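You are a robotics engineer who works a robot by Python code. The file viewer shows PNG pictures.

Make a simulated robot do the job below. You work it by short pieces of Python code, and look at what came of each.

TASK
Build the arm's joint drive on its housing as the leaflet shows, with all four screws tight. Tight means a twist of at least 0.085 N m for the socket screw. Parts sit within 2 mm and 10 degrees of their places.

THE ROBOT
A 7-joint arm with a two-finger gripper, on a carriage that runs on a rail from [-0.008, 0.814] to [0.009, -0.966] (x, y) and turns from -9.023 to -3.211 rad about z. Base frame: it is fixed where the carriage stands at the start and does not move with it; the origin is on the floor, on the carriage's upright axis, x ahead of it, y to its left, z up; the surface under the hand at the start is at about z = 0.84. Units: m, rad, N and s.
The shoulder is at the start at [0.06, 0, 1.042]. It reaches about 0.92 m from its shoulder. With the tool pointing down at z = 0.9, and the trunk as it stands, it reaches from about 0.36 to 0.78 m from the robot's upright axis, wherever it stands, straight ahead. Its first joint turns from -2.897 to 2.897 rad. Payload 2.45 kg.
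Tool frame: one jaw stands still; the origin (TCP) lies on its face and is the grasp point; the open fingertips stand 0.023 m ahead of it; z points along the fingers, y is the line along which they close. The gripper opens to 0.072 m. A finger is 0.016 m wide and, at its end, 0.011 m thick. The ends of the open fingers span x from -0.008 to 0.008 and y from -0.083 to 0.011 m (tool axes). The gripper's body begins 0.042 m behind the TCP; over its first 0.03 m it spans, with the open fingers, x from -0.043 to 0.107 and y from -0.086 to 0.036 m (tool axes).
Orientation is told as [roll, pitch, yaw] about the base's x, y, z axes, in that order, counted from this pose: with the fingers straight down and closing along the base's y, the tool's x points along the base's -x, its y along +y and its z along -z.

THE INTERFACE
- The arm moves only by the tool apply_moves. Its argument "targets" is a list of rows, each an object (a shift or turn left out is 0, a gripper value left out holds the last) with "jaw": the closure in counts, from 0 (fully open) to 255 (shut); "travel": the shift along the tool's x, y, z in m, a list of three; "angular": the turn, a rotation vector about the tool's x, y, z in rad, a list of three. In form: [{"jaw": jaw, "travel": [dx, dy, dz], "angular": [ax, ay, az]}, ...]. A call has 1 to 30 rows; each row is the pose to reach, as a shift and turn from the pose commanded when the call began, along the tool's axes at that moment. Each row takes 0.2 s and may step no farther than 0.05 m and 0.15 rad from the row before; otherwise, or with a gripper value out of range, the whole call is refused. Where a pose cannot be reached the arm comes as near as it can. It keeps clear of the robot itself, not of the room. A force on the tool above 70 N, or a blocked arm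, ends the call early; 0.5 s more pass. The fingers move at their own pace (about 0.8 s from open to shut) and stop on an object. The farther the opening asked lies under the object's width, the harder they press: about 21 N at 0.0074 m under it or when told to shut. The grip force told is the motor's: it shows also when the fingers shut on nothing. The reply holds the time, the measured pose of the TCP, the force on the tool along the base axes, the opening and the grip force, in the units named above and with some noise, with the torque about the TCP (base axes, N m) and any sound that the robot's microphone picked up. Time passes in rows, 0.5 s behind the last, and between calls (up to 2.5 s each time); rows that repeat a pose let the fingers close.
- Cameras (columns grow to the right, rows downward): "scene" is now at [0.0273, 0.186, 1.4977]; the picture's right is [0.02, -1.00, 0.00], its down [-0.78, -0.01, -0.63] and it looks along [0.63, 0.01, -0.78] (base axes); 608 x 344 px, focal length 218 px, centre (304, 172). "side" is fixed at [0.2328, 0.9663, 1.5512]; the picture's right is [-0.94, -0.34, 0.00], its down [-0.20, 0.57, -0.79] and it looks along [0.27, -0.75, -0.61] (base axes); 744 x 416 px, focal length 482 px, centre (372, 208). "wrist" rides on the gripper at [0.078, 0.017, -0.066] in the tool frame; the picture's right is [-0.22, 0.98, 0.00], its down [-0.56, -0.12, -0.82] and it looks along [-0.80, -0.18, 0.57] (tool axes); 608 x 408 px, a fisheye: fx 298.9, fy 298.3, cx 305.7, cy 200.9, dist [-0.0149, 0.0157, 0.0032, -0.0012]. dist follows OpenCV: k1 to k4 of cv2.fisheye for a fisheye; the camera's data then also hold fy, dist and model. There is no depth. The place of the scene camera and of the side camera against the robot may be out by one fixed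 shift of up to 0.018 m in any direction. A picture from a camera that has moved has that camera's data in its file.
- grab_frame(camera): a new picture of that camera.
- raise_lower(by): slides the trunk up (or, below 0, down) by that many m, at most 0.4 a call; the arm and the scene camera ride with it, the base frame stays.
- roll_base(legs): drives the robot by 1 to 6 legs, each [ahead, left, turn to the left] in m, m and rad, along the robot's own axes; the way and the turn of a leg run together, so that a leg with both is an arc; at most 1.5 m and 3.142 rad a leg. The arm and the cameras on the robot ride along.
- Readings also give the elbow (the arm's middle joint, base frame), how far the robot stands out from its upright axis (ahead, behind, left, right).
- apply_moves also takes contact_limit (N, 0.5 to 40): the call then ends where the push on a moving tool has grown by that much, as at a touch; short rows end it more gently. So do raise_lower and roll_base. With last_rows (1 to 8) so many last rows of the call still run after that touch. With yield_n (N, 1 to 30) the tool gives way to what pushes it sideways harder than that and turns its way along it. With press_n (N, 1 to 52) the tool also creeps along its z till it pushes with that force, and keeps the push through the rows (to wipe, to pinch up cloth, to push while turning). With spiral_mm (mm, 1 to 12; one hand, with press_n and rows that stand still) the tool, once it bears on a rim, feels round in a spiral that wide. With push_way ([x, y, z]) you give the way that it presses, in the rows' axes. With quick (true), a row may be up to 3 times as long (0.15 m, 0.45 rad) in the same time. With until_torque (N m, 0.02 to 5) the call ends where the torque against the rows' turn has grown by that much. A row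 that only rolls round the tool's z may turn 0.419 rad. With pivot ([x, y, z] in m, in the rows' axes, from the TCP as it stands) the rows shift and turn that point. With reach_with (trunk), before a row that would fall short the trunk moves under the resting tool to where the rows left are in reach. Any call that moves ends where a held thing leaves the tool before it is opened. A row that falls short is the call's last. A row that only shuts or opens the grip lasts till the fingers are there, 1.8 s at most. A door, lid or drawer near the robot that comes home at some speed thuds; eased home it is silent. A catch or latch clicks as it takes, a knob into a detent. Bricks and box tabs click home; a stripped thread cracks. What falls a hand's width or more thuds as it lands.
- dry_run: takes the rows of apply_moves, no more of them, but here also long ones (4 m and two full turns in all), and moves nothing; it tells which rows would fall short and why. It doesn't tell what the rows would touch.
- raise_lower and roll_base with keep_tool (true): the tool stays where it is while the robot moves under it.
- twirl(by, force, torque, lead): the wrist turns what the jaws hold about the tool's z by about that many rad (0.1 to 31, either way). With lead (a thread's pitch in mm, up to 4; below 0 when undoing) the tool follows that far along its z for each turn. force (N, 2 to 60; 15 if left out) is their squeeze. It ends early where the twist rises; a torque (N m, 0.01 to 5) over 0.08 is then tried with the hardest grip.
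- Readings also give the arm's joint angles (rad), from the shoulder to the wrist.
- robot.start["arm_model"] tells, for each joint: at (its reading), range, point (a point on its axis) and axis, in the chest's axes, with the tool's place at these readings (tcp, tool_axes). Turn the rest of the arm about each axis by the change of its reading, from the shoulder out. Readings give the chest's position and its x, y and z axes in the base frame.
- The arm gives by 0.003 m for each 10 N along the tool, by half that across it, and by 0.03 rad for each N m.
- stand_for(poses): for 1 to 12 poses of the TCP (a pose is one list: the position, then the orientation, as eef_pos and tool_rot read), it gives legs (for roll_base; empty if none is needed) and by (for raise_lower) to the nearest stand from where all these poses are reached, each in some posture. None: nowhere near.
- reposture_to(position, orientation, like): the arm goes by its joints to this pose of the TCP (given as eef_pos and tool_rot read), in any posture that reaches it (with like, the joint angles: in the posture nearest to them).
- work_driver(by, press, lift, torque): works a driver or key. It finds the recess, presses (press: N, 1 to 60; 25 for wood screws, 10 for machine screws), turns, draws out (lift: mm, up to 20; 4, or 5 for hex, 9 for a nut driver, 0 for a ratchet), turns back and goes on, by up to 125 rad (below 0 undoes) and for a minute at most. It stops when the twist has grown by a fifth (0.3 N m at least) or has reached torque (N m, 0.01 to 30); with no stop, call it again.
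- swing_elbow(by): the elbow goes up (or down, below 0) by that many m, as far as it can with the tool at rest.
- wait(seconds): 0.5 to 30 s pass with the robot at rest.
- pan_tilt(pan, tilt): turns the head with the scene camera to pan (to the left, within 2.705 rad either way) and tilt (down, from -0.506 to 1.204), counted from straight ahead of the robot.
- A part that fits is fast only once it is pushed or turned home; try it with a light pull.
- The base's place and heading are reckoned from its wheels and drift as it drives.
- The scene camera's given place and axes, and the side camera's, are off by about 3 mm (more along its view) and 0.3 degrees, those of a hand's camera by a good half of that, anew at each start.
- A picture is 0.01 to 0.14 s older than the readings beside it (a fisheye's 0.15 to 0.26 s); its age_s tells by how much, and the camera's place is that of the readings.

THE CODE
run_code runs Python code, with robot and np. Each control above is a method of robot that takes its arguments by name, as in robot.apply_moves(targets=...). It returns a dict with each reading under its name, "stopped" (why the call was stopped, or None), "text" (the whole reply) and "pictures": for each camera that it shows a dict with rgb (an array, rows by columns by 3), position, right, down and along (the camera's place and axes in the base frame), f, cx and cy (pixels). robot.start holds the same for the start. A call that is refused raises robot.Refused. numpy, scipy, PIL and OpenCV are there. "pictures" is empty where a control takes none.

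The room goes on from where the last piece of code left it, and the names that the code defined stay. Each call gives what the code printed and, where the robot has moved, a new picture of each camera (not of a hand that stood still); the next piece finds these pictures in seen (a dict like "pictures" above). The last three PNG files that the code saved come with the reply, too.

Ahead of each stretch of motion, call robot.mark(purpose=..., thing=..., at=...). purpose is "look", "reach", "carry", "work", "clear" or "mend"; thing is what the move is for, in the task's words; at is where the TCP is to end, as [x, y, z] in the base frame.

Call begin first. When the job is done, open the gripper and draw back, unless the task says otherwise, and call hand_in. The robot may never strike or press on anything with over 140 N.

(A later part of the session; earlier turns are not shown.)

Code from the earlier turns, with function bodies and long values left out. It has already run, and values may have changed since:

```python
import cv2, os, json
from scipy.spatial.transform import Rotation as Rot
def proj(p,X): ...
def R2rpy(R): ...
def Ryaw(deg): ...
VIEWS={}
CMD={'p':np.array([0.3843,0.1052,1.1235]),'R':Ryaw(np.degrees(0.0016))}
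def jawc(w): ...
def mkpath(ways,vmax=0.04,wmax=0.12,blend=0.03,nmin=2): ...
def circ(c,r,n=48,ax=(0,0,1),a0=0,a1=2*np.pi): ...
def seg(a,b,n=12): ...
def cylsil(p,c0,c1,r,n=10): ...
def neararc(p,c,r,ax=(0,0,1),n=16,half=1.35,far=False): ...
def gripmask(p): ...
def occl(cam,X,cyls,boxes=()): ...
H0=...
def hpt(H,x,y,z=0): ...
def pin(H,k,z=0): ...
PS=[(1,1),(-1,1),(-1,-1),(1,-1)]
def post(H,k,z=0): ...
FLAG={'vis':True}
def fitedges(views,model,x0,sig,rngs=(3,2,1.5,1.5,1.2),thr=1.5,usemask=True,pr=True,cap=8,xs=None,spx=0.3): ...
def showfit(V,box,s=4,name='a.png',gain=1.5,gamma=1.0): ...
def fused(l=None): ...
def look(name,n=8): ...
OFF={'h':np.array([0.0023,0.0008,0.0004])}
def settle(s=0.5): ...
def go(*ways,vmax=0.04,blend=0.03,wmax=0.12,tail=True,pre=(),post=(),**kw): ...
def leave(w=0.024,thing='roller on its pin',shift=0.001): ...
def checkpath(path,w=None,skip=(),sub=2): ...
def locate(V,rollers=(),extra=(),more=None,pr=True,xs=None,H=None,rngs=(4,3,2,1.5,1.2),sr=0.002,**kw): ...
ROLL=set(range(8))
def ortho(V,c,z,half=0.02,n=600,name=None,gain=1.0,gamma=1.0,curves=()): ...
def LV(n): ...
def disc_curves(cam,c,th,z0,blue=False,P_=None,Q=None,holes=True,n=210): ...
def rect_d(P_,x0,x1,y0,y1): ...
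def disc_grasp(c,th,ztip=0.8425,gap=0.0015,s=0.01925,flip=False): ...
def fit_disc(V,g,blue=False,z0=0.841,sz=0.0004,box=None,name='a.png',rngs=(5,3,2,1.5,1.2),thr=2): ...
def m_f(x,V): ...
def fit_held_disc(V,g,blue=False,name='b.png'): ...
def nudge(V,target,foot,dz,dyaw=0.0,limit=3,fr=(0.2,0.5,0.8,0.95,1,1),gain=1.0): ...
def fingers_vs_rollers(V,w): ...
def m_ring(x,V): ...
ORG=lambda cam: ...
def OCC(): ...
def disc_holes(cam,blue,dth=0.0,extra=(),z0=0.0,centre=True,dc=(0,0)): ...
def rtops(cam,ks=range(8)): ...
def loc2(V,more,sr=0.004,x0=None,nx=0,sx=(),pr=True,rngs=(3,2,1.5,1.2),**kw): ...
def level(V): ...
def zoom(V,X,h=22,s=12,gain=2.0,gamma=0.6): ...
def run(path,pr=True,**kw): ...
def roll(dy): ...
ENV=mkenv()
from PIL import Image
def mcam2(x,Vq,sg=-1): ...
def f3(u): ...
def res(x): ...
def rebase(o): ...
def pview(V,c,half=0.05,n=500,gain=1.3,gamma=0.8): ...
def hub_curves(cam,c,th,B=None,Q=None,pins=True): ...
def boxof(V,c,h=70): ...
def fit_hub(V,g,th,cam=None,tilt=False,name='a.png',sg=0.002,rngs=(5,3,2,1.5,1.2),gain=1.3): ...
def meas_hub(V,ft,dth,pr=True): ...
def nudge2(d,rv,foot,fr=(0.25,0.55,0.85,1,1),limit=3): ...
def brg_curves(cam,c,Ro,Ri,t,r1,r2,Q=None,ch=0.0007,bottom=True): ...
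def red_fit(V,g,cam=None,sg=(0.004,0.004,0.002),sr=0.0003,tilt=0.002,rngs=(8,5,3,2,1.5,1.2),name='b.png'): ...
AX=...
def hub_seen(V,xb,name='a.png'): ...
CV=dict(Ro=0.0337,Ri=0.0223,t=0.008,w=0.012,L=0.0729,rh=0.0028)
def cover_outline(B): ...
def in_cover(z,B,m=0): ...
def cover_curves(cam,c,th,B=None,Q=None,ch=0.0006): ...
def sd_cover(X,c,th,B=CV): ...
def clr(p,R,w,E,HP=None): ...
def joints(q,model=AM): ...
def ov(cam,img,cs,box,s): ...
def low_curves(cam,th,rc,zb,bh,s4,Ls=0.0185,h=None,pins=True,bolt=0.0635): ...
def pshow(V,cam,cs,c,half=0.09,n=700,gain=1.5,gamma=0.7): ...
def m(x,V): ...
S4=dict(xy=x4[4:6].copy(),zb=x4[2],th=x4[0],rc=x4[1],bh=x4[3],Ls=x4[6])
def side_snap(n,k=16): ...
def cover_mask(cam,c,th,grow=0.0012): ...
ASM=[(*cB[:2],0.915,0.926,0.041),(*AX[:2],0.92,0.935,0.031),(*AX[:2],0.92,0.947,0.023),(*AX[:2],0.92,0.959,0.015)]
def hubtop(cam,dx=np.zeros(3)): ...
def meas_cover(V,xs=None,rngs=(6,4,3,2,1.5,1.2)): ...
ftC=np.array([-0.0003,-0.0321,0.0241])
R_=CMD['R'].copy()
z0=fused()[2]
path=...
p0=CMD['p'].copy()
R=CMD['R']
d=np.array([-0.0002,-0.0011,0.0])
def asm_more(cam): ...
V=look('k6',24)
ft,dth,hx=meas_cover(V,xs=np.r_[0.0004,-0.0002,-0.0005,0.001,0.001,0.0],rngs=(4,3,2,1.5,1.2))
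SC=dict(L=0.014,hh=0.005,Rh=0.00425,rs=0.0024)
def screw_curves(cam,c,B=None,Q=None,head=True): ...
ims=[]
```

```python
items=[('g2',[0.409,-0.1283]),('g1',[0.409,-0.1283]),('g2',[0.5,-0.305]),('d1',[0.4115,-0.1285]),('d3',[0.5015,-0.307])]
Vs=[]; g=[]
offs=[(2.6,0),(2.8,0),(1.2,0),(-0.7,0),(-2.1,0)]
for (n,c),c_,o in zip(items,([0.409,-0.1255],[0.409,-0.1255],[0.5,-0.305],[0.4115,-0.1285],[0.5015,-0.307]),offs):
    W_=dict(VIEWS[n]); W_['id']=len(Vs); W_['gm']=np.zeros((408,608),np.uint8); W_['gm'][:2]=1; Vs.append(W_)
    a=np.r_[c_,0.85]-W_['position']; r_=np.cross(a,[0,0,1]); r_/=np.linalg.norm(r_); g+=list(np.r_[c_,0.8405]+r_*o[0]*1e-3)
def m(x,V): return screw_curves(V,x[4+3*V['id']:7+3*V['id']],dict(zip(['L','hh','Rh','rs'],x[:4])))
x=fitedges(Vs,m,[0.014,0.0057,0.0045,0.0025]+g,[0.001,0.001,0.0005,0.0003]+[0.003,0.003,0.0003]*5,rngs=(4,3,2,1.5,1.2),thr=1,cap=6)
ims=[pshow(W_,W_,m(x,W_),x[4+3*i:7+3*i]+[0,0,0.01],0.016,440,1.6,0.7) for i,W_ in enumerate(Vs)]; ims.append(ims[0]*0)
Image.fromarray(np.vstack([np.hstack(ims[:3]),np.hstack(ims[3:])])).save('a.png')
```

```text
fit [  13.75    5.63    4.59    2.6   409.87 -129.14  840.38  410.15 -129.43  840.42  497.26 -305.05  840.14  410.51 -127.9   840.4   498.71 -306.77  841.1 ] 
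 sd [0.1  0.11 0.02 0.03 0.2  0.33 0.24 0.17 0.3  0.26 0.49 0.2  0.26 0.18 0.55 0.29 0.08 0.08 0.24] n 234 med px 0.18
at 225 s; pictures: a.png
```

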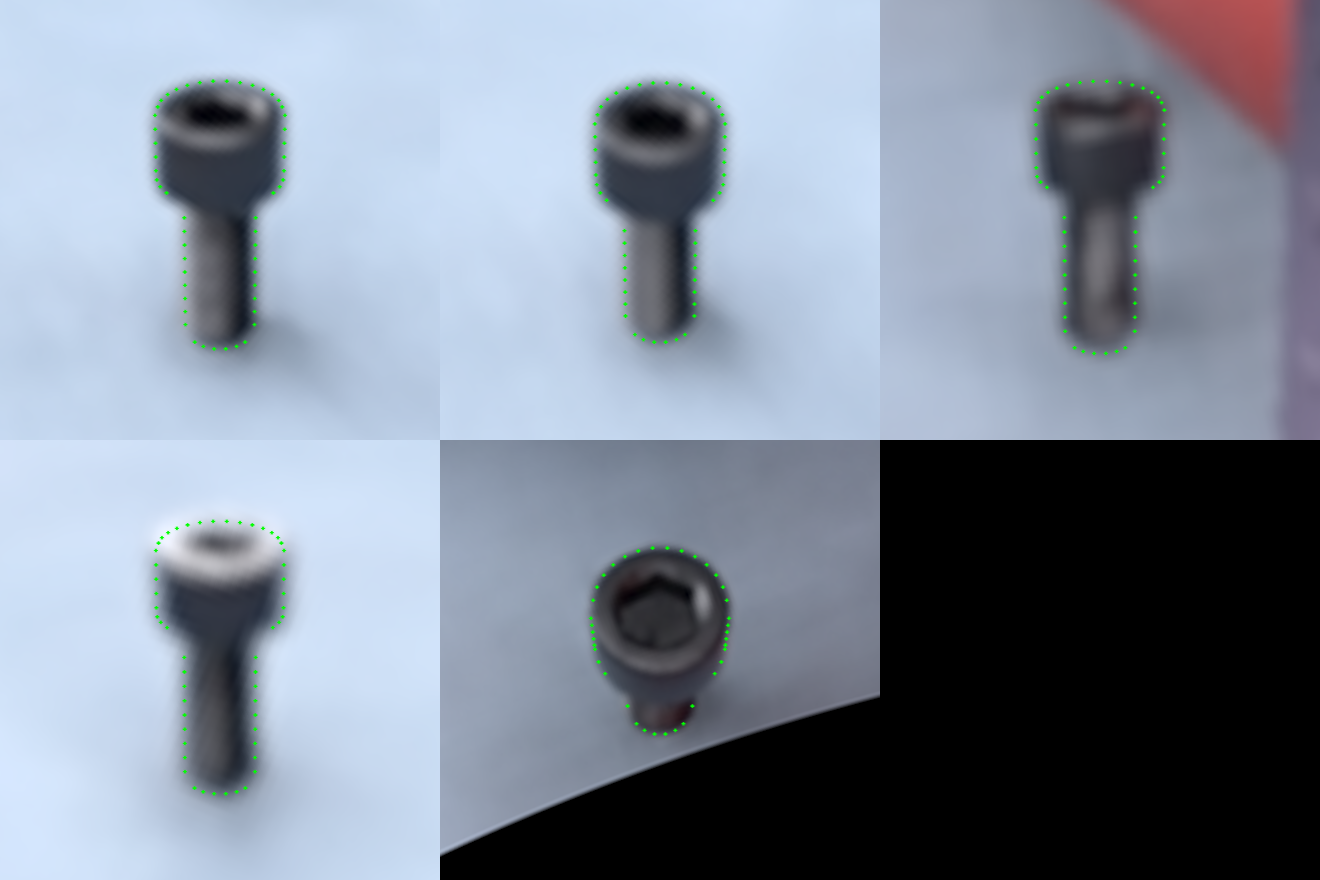

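```python
SC.update(L=0.0138,hh=0.0056,Rh=0.00455,rs=0.00255)
rebase([-0.0015,0.0,0.0008]); OFF['h'][:]=0; OFF['d'][:]=0
ENV['cover']=lambda X: sd_cover(X-OFF['h'],hpt(H0,0,0,0.036),H0['yaw']+np.pi/4)
SP={1:np.array([0.410,-0.129,0.8405]),2:np.array([0.498,-0.306,0.8405]),3:np.array([0.611,-0.2635,0.8405])}
FTS=np.array([0.0004,-0.0064,0.0233-0.0008+SC['L']+0.0016])   # screw tip in the tool before closing
print(FTS)
r=leave(0.072,'cover on the posts',0.002)
Rs=Ryaw(0); pg=SP[1]-Rs@FTS; ph=pg+[0,0,0.011]; p0=CMD['p'].copy()
ways=[(p0+[0,0,0.038],None,0),(p0+[-0.05,-0.11,0.035],Rs,jawc(0.03)),(ph+[0.004,0.01,0.045],Rs,jawc(0.017)),(ph,Rs)]
path=mkpath(ways,vmax=0.04,blend=0.02,wmax=0.12); print(len(path)); c=checkpath(path,skip=('table','cover'))
def fit_screw(V,g,cam=None,sg=(0.003,0.003,0.0006),tilt=0.002,rngs=(6,4,3,2,1.5,1.2),name='a.png',head=True,grow=0):
    W_=dict(cam or V); W_['gm']=gripmask(dict(rgb=V['rgb'])); 
    if grow<0: W_['gm']=cv2.erode(W_['gm'],np.ones((1-2*grow,1-2*grow),np.uint8))
    x=fitedges([W_],lambda x,W_: screw_curves(W_,x[:3],Q=Rot.from_rotvec([x[3],x[4],0]).as_matrix(),head=head),[*g,0,0],list(sg)+[tilt,tilt],rngs=rngs,thr=1,cap=6)
    showfit(W_,boxof(W_,x[:3]+[0,0,0.008],42),s=11,name=name,gain=1.5,gamma=0.8); return x
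if c>3:
    robot.mark(purpose='reach',thing='first screw',at=list(pg))
    r=go(*ways,blend=0.02); settle(); V=look('s1a',16)
    xs=fit_screw(V,SP[1],rngs=(8,6,4,3,2,1.5,1.2)); tp,tR=V['fp']; print(tR.T@(xs[:3]-tp))
```

```text
[ 0.0004 -0.0064  0.0379]
t 225.9 pos [0.54, 0.1132, 0.9614] rot [-0.004, 0.0, 0.008] F [0.5, 0.2, -0.1] T [-0.04, 0.02, -0.02] w 0.072 0.0 STOP: 
11
path clearance (5.9, 'fix', 's1', 10, array([ 0.41 , -0.123,  0.889]))
t 228.8 pos [0.4139, -0.1246, 0.8897] rot [0.001, 0.004, 0.01] F [0.5, 0.2, -0.1] T [-0.02, 0.03, 0.01] w 0.0175 0.1 STOP: 
t 229.3 pos [0.4139, -0.1246, 0.8897] rot [0.001, 0.004, 0.01] F [0.1, -0.1, 0.6] T [0.02, -0.01, -0.01] w 0.0175 0.1 STOP: 
   | mean force: [0.23, -0.19, -0.13]
s1a cmd [ 0.4104 -0.1226  0.8894] fused [ 0.4118 -0.1232  0.8901] [0.0014 0.0031 0.0072]
fit [ 411.41 -126.99  840.62   -0.82    0.25] 
 sd [0.33 0.11 0.44 1.93 1.96] n 26 med px 0.17
[ 0.0002 -0.0038  0.0495]
at 229 s; pictures: scene, wrist, side, a.png
```

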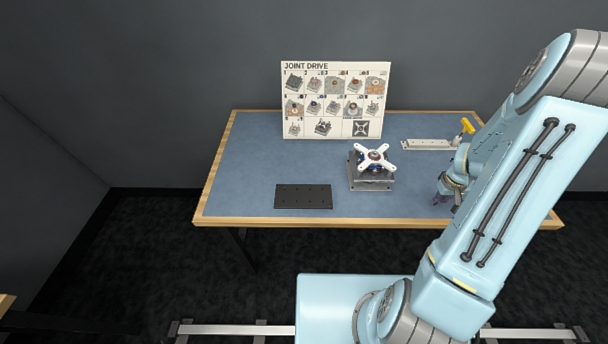

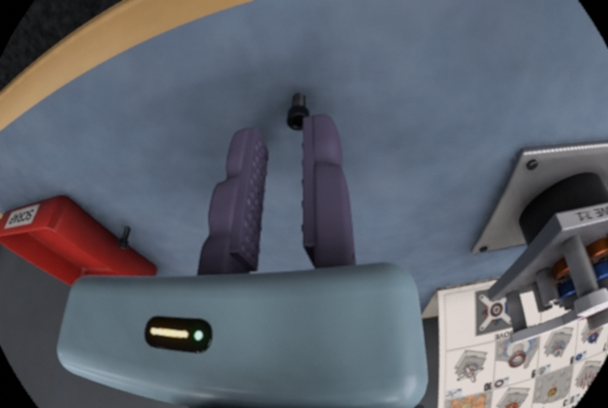

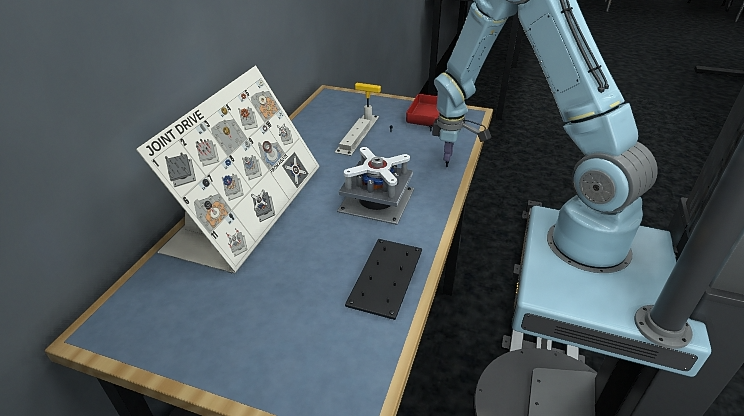

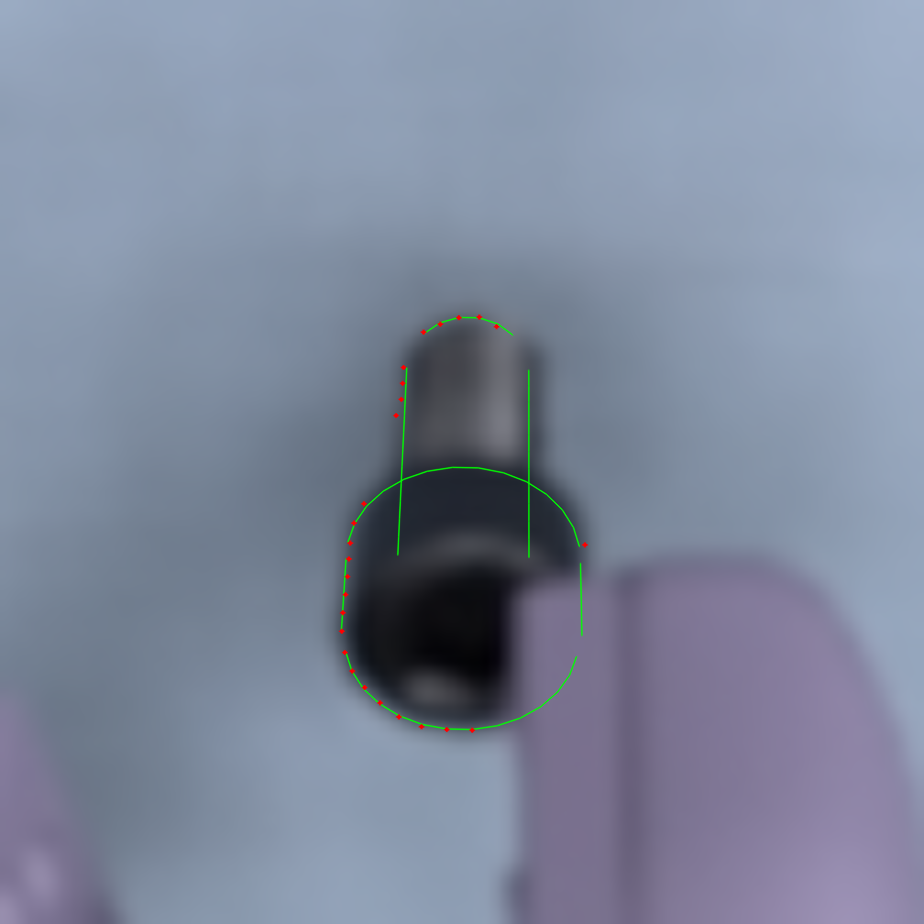

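```python
def screw_down(V,xs,name,gapy=-0.0074,w=0.017):
    tp,tR=V['fp']; foot=tR.T@(xs[:3]-tp); d=tR@(foot-np.array([0.0004,gapy,0.0380])); print('d',d)
    p0=CMD['p'].copy(); R=CMD['R']
    r=run([(p0+d*[g,g,f],R,jawc(w)) for g,f in ((0.6,0.1),(1,0.25),(1,0.45),(1,0.68),(1,0.88),(1,1))],contact_limit=3); settle()
    V=look(name,16); xs=fit_screw(V,xs[:3],sg=(0.002,0.002,0.0008),rngs=(4,3,2,1.5,1.2)); tp,tR=V['fp']; ft=tR.T@(xs[:3]-tp); print('tip in tool',ft); return V,xs,ft
V,xs,ft=screw_down(V,xs,'s1b')
```

```text
d [ 0.0001  0.0036 -0.0115]
t 230.8 pos [0.413, -0.12, 0.8784] rot [0.001, 0.004, 0.01] F [0.0, 0.3, -0.5] T [0.01, 0.0, -0.03] w 0.0175 0.0 STOP: 
t 231.3 pos [0.4131, -0.1199, 0.8783] rot [0.001, 0.004, 0.01] F [-0.5, 0.0, -0.1] T [-0.05, 0.01, -0.01] w 0.0175 0.1 STOP: 
   | mean force: [-0.01, 0.05, -0.05]
s1b cmd [ 0.4105 -0.119   0.8779] fused [ 0.4118 -0.1194  0.8781] [0.0012 0.0042 0.0076]
fit [ 409.39 -126.46  841.55    0.21   -0.15] 
 sd [0.29 0.1  0.33 1.98 1.97] n 37 med px 0.16
tip in tool [ 0.0023 -0.0071  0.0366]
at 231 s; pictures: scene, wrist, side, a.png
```

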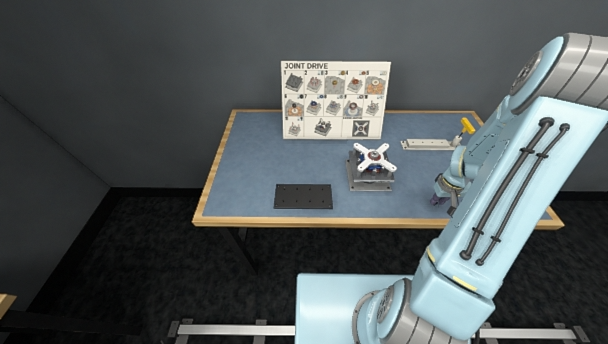

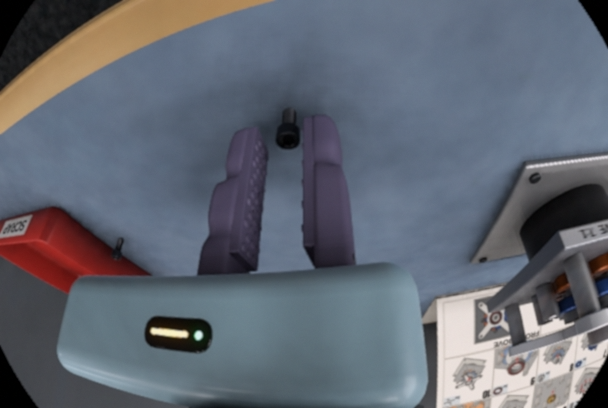

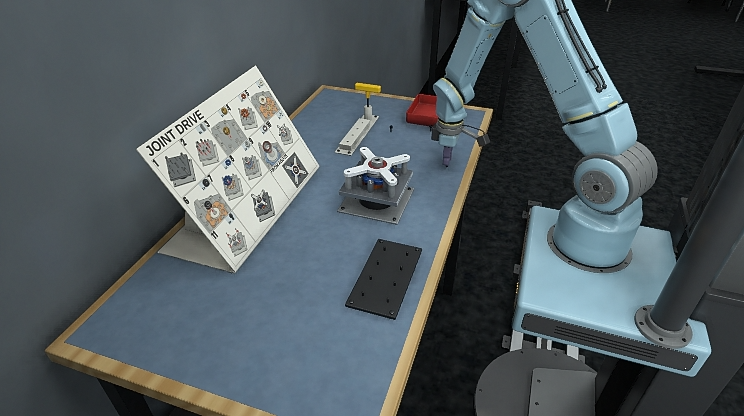

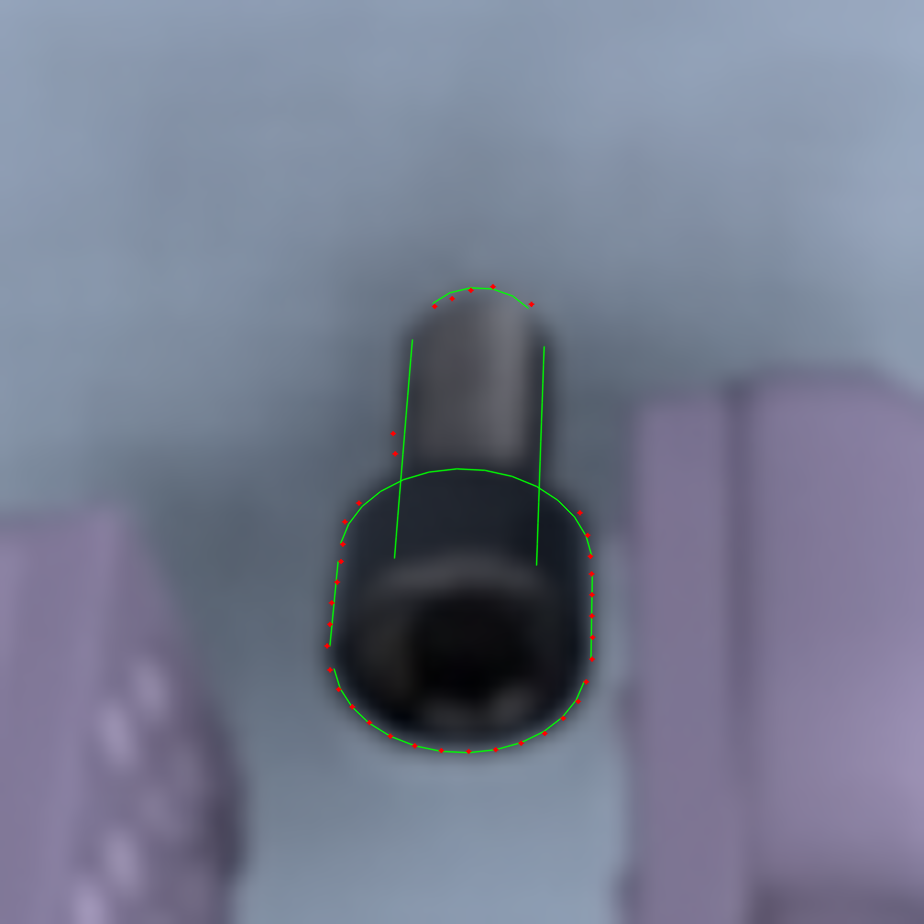

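```python
def screw_close(dx,dy,dz=0):
    p=CMD['p']+CMD['R']@np.array([dx,dy,dz]); R=CMD['R']
    return run([(p,R,jawc(0.0135)),(p,R,jawc(0.011)),(p,R,255),(p,R,255),(p,R,255)])
r=screw_close(0.0008,-0.0019,-0.0004)
V=look('s1c',16); xs=fit_screw(V,xs[:3]+[0.0005,0,-0.0007],sg=(0.002,0.002,0.0005),tilt=0.03,rngs=(4,3,2,1.5,1.2),grow=-2); tp,tR=V['fp']; print('tip in tool',tR.T@(xs[:3]-tp))
```

```text
t 232.7 pos [0.413, -0.1219, 0.878] rot [0.001, 0.004, 0.01] F [0.2, 0.2, 0.2] T [0.03, -0.03, 0.01] w 0.0086 20.7 STOP: 
   | mean force: [-0.21, 0.24, 0.09]
s1c cmd [ 0.4097 -0.1209  0.8783] fused [ 0.4106 -0.1214  0.8783] [0.0013 0.0045 0.0073]
fit [ 410.24 -126.76  840.76  -32.48   -8.46] 
 sd [ 0.35  0.12  0.45  7.86 12.41] n 30 med px 0.22
tip in tool [ 0.0002 -0.0054  0.0376]
at 233 s; pictures: scene, wrist, side, a.png
```

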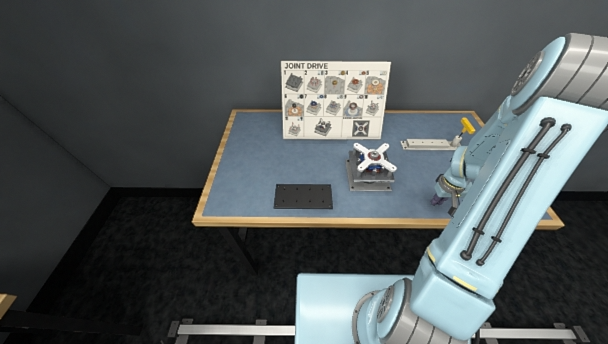

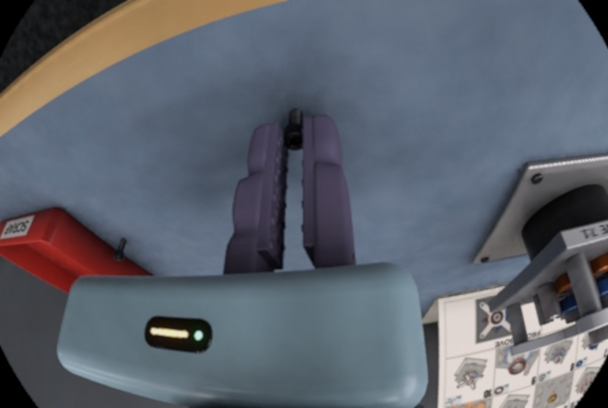

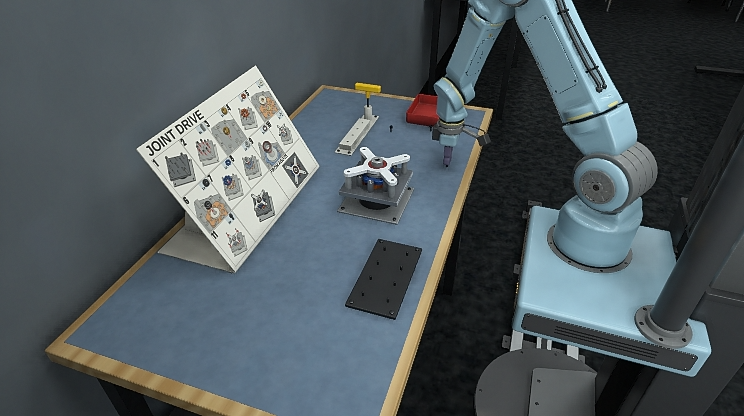

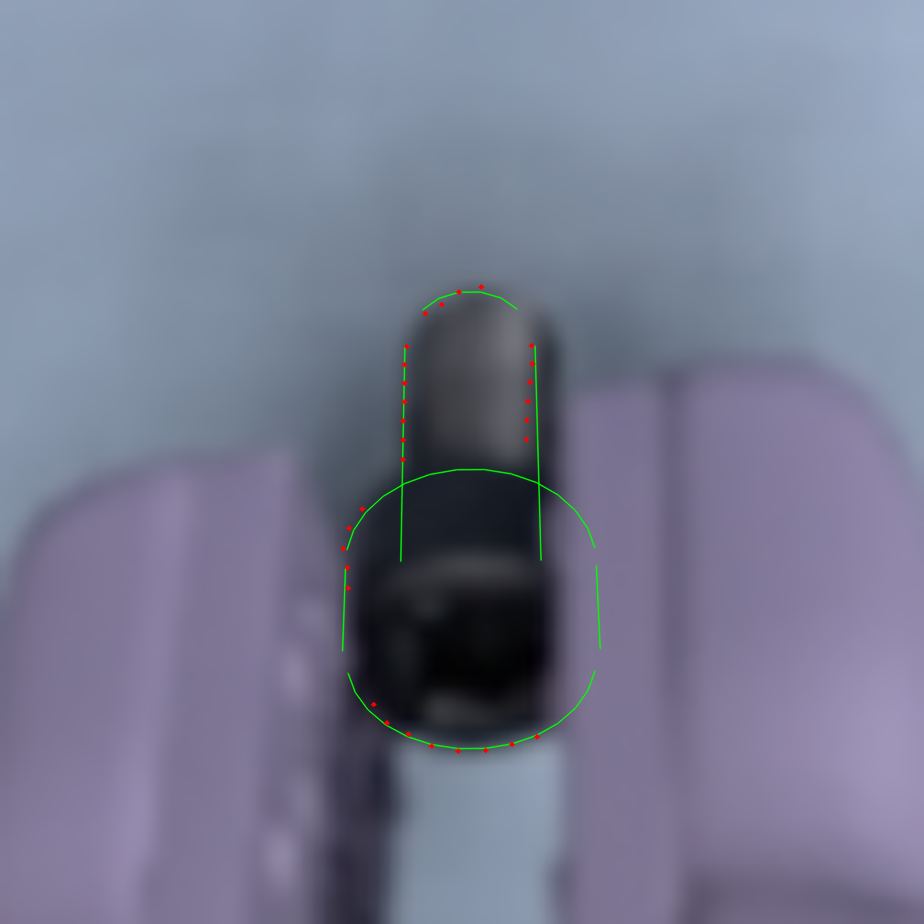

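```python
ZC=0.9005+0.0361+0.0084; COFF=np.array([-0.0005,-0.0006,0])
ftS=np.array([0.0004,-0.0048,0.0377])
def carry_screw(k,Rp,thing,h=0.0045,zc=0.025):
    ph=np.r_[post(H0,k)[:2],ZC+h]+COFF+OFF['h']-Rp@ftS; p0=CMD['p'].copy(); dxy=(ph-p0)*[1,1,0]; D=np.linalg.norm(dxy); u=dxy/D
    ways=[(p0+[0,0,0.04],None),(np.r_[(p0+u*min(0.45*D,0.12))[:2],ph[2]+zc],Rp),(ph-u*0.004+[0,0,zc-0.004],Rp),(ph,Rp)]
    path=mkpath(ways,vmax=0.04,blend=0.012,wmax=0.12); c=checkpath(path,w=0.009,skip=('table','s1','s2','s3'))
    tips=np.array([st[0]+st[1]@ftS for st in path]); print('tip clearance',[round(1000*min(float(f(t[None])[0]) for n,f in ENV.items() if n not in ('table','s1','s2','s3')),1) for t in tips])
    assert c>5
    robot.mark(purpose='carry',thing=thing,at=list(ph-[0,0,h+0.0085]))
    r=go(*ways,blend=0.012); settle()
carry_screw(2,Ryaw(0),'first screw')
V=look('s1d',24)
im=cv2.resize(V['f32'].astype(np.float32)[60:170,240:350],None,fx=9,fy=9,interpolation=cv2.INTER_CUBIC); Image.fromarray(np.clip(255*(np.clip(im,0,255)/255)**0.7,0,255).astype(np.uint8)).save('a.png')
```

```text
path clearance (19.3, 'mov', 'cover', 8, array([0.488, 0.031, 0.987]))
tip clearance [143.9, 144.8, 122.8, 106.6, 90.6, 59.8, 30.7, 18.0, 4.6]
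t 235.2 pos [0.4916, 0.0309, 0.9871] rot [0.001, 0.004, 0.01] F [-0.7, 0.4, 0.2] T [0.01, 0.01, 0.03] w 0.0086 21.5 STOP: 
t 235.7 pos [0.4905, 0.0307, 0.9856] rot [0.001, 0.004, 0.01] F [-0.7, 0.4, 0.9] T [-0.01, 0.01, 0.01] w 0.0086 20.9 STOP: 
   | mean force: [0.31, 0.16, -0.23]
s1d cmd [0.4875 0.0312 0.9872] fused [0.4887 0.031  0.9868] [0.0014 0.0039 0.0078]
at 236 s; pictures: scene, wrist, side, a.png
```

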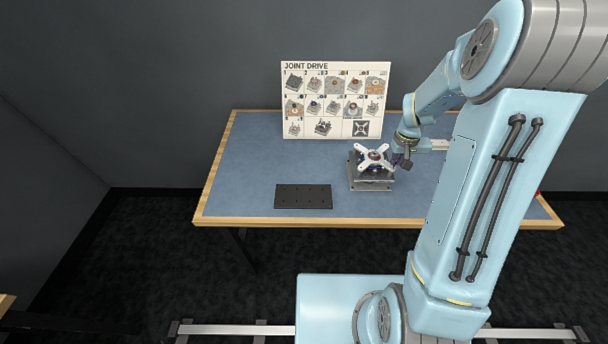

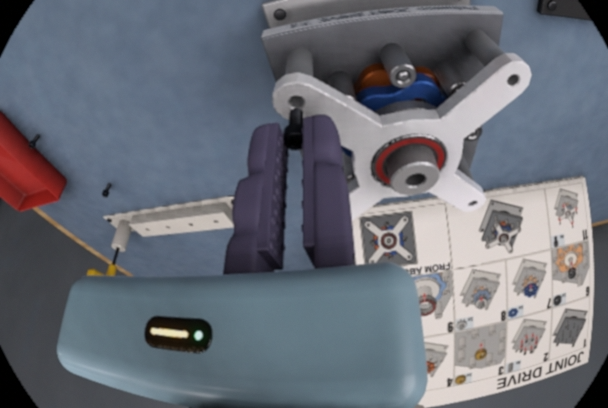

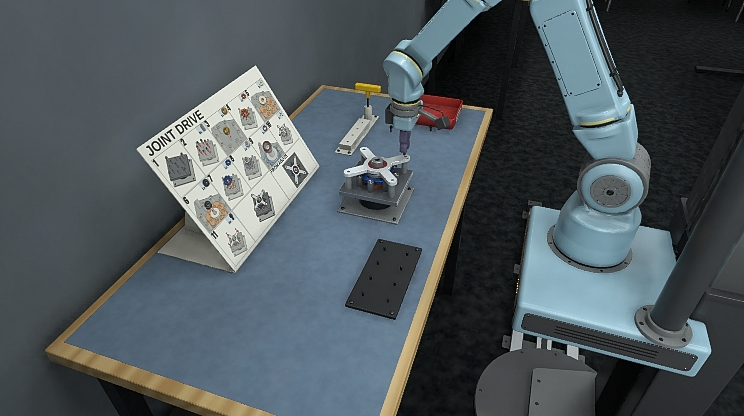

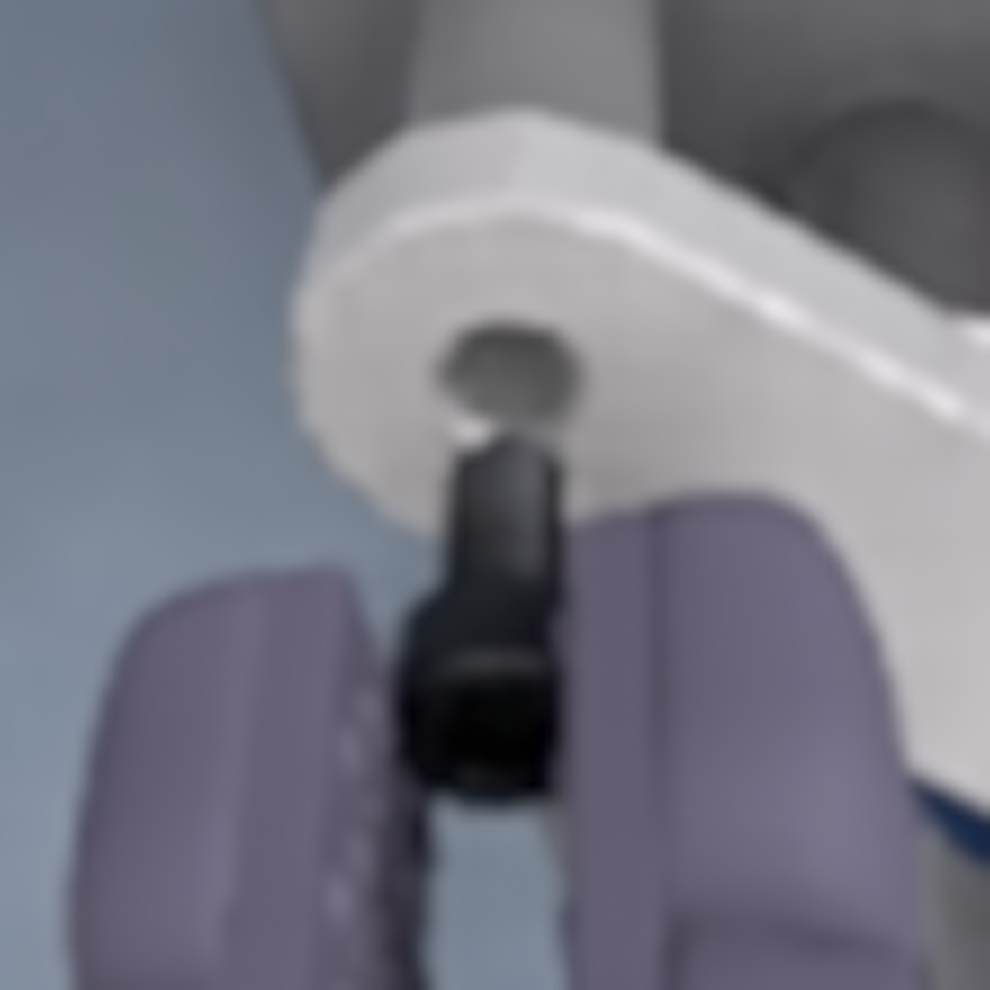

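```python
def meas_hole(V,k,ft0,pr=True,screws=(),housing=True):
    tp,tR=V['fp']; G=dict(rgb=V['rgb']); gm=gripmask(G).copy()
    sil=np.vstack([proj(V,tp+circ(ft0-[0,0,z],r_+0.0008,16)@tR.T) for z,r_ in ((0,0.0026),(0.019,0.0046))]); cv2.fillConvexPoly(gm,cv2.convexHull(sil.round().astype(np.int32)),1)
    W_=dict(V); W_['gm']=gm
    bl=[(*(AX[:2]+OFF['h'][:2]),0.94,0.9585,0.0155)]+[(*(post(H0,j)[:2]+OFF['h'][:2]),0.94,0.958,0.006) for j in screws]
    def m(x,W_):
        cs=cover_curves(W_,x[:3],x[3],Q=Rot.from_rotvec([x[4],x[5],0]).as_matrix()); out=[]
        for i,(q,md,v_) in enumerate(cs):
            if i in (32,33): continue
            out.append((q,md,(occl(W_,q,bl)&(True if v_ is None else v_)) if FLAG['vis'] else None))
        return out+hubtop(W_,np.r_[x[6:8],x[2]-0.9366])
    xc=fitedges([W_],m,[*(hpt(H0,0,0,0.0361)+COFF+OFF['h']),H0['yaw']+np.pi/4,0,0,*OFF['h'][:2]],[0.002,0.002,0.001,0.01,0.003,0.003,0.002,0.002],rngs=(5,3,2,1.5,1.2),thr=1.2,cap=8,pr=pr)
    showfit(W_,(100,0,560,260),s=3,name='b.png',gain=1.1)
    Q=Rot.from_rotvec([xc[4],xc[5],0]).as_matrix(); a=xc[3]+k*np.pi/2; h0=xc[:3]+Q@np.array([CV['L']*np.cos(a),CV['L']*np.sin(a),CV['t']])
    xh=fitedges([W_],lambda x,W_:[circ([x[0],x[1],h0[2]-0.0003],CV['rh'],28)],h0[:2],[0.0006,0.0006],rngs=(2,1.5,1.2),thr=1.2,cap=8,pr=False); hole=np.r_[xh,h0[2]]
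    W2=dict(V); W2['gm']=cv2.erode(gripmask(G),np.ones((5,5),np.uint8))
    def ms(x,W2):
        Qs=Rot.from_rotvec([x[3],x[4],0]).as_matrix()@Rot.from_rotvec(Rot.from_matrix(tR@CMD['R'].T).as_rotvec()*[1,1,0]).as_matrix()
        return [(q,md,v_) for q,md,v_ in screw_curves(W2,tp+tR@x[:3],Q=Qs)]
    xs=fitedges([W2],ms,[*ft0,0,0],[0.001,0.0005,0.0003,0.012,0.012],rngs=(2,1.5,1.2,1.0),thr=1.5,cap=10,pr=pr)
    FLAG['info'].append((W2,0,proj(V,circ(hole-[0,0,0.0003],CV['rh'],28)),np.zeros((28,2)),np.zeros(28),np.zeros(28)))
    showfit(W2,(255,75,335,160),s=11,name='a.png',gain=1.1,gamma=0.7)
    print('cover-H0',xc[:3]-hpt(H0,0,0,0.0361),'ang',np.degrees(xc[3]-H0['yaw'])-45,'hole local corr',hole-h0,'\ntip in tool',xs[:3],'hole - tip',hole-(tp+tR@xs[:3]))
    return hole,xs[:3],xc
hole,fts,xc=meas_hole(V,2,ftS)
V['gm']=gripmask(dict(rgb=V['rgb']))|cover_mask(V,xc[:3],xc[3]); locate(V,rollers=ROLL,xs=np.r_[hpt(H0,0,0,0.0361)+COFF-xc[:3],0,0,0],rngs=(3,2,1.5,1.2),extra=ASM,more=asm_more); showfit(V,(100,0,560,260),s=3,name='c.png')
tp,tR=V['fp']; tq,tQ=V['tool']; print('cover vs housing',tq+tQ@tR.T@(xc[:3]-tp)-hpt(H0,0,0),np.degrees(xc[3]+R2rpy(tQ)[2]-R2rpy(tR)[2]-H0['yaw'])-45,'hole vs post',tq+tQ@tR.T@(hole-tp)-post(H0,2))
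```

```text
fit [537.19  79.26 936.73 792.11   2.18  -0.72  -1.89   0.6 ] 
 sd [0.07 0.04 0.08 0.77 1.51 0.74 0.14 0.06] n 189 med px 0.22
fit [ 0.19 -4.9  37.75 -6.65 -7.69] 
 sd [0.22 0.09 0.27 6.54 7.73] n 24 med px 0.13
cover-H0 [-0.0015  0.0003  0.0001] ang -0.13105907070707445 hole local corr [-0.      0.0001  0.    ] 
tip in tool [ 0.0002 -0.0049  0.0378] hole - tip [-0.0025  0.0013 -0.0041]
fit [ 0.32 -1.14 -0.73  3.31 -0.56 -1.25] 
 sd [0.25 0.21 0.21 1.2  1.58 0.81] n 121 med px 0.24
tool in housing frame [0.4891 0.03   0.9861] [0.0047 0.0033 0.0066]
cover vs housing [-0.0011 -0.0007  0.0357] -0.20174346361308437 hole vs post [-0.0013 -0.0005  0.0437]
at 236 s; pictures: b.png, a.png, c.png
```

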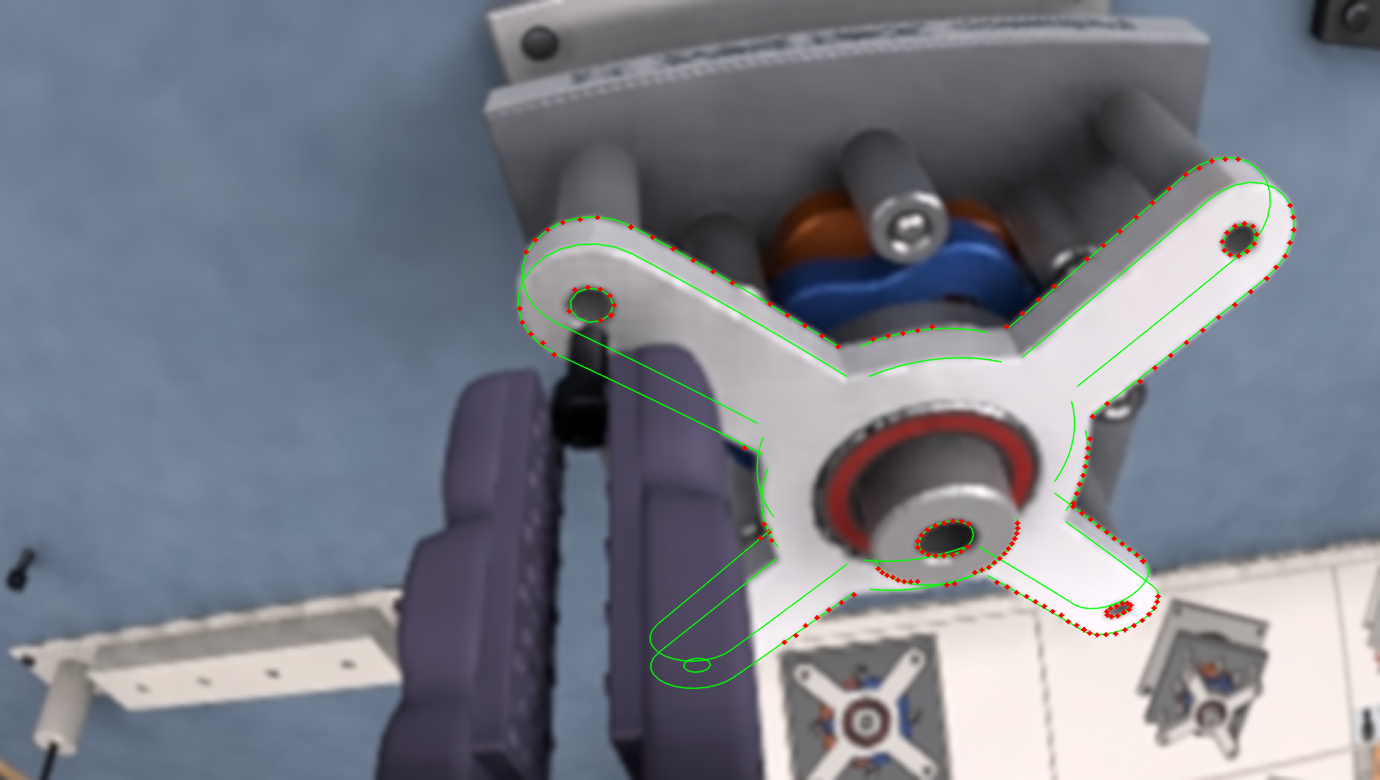

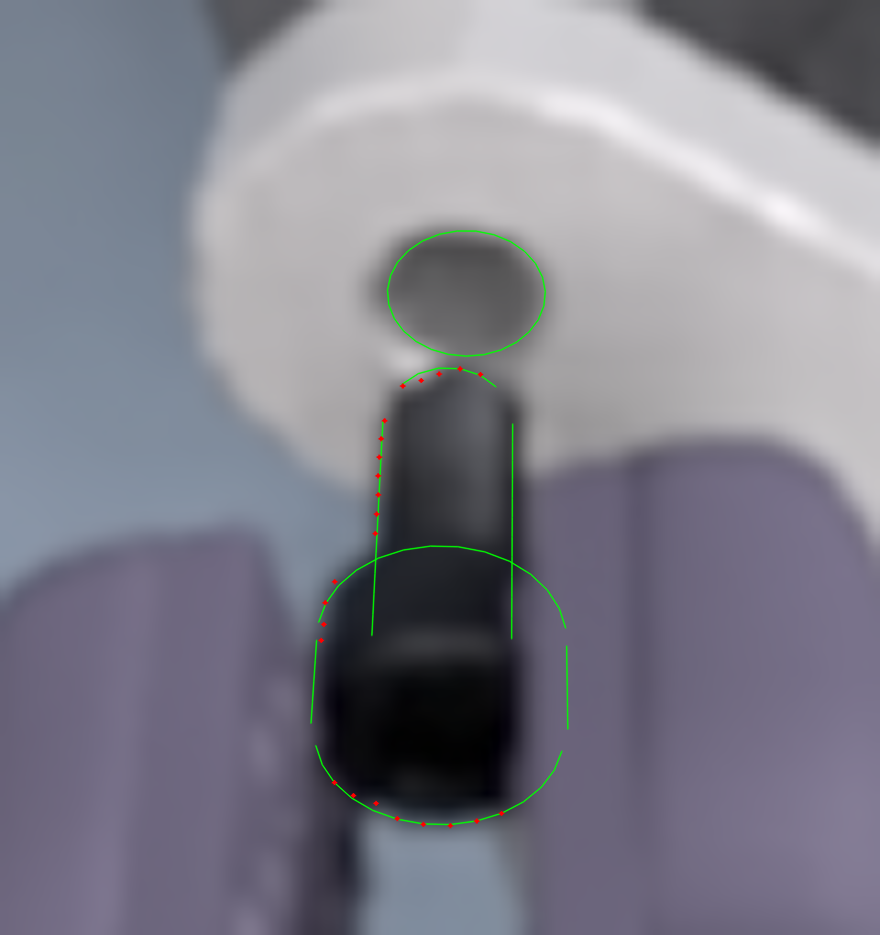

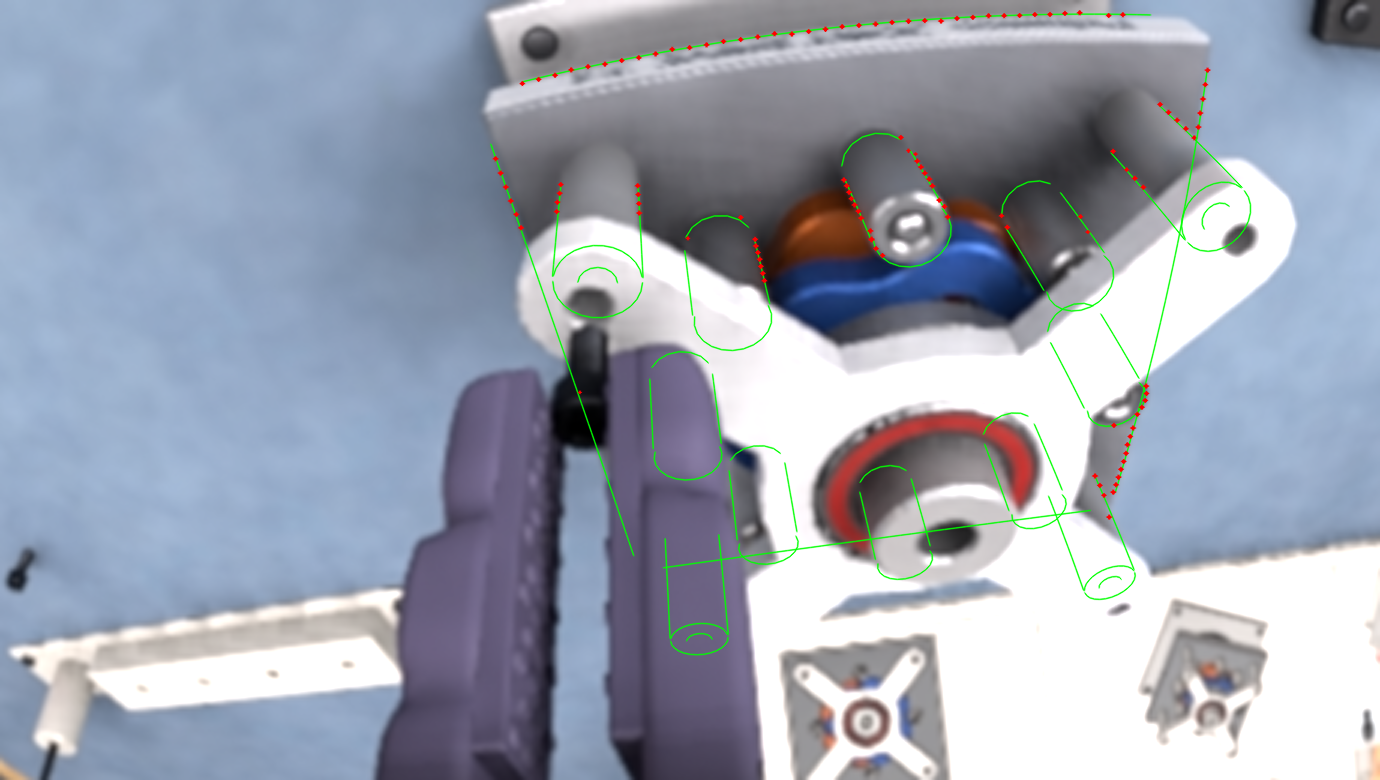

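```python
ftS=np.array([0.0002,-0.0047,0.0378])
r=nudge2([-0.0025,0.0011,-0.002],[0,-0.002,0],ftS,fr=(0.3,0.65,1,1)); settle()
V=look('s1e',24); hole,fts,xc=meas_hole(V,2,ftS)
```

```text
t 236.7 pos [0.4876, 0.0318, 0.9837] rot [0.001, 0.004, 0.01] F [0.1, 0.0, 0.8] T [0.03, 0.0, 0.0] w 0.0086 21.3 STOP: 
t 237.2 pos [0.4875, 0.0318, 0.9836] rot [0.001, 0.004, 0.01] F [0.0, -0.4, -0.1] T [0.0, -0.01, -0.01] w 0.0086 20.8 STOP: 
   | mean force: [-0.19, 0.26, -0.06]
s1e cmd [0.485  0.0323 0.9852] fused [0.4854 0.0322 0.985 ] [0.0009 0.004  0.0078]
fit [537.7   78.88 937.69 792.3    0.7   -1.65  -1.65   0.28] 
 sd [0.09 0.05 0.09 0.85 1.6  0.8  0.15 0.06] n 189 med px 0.26
fit [ 0.35 -5.05 37.77 -9.04  1.86] 
 sd [ 0.32  0.13  0.28  8.7  11.58] n 16 med px 0.25
cover-H0 [-0.001  -0.0001  0.0011] ang -0.12014635015246711 hole local corr [0. 0. 0.] 
tip in tool [ 0.0004 -0.005   0.0378] hole - tip [ 0.0016 -0.0002 -0.0012]
at 237 s; pictures: scene, wrist, side, b.png, a.png
```

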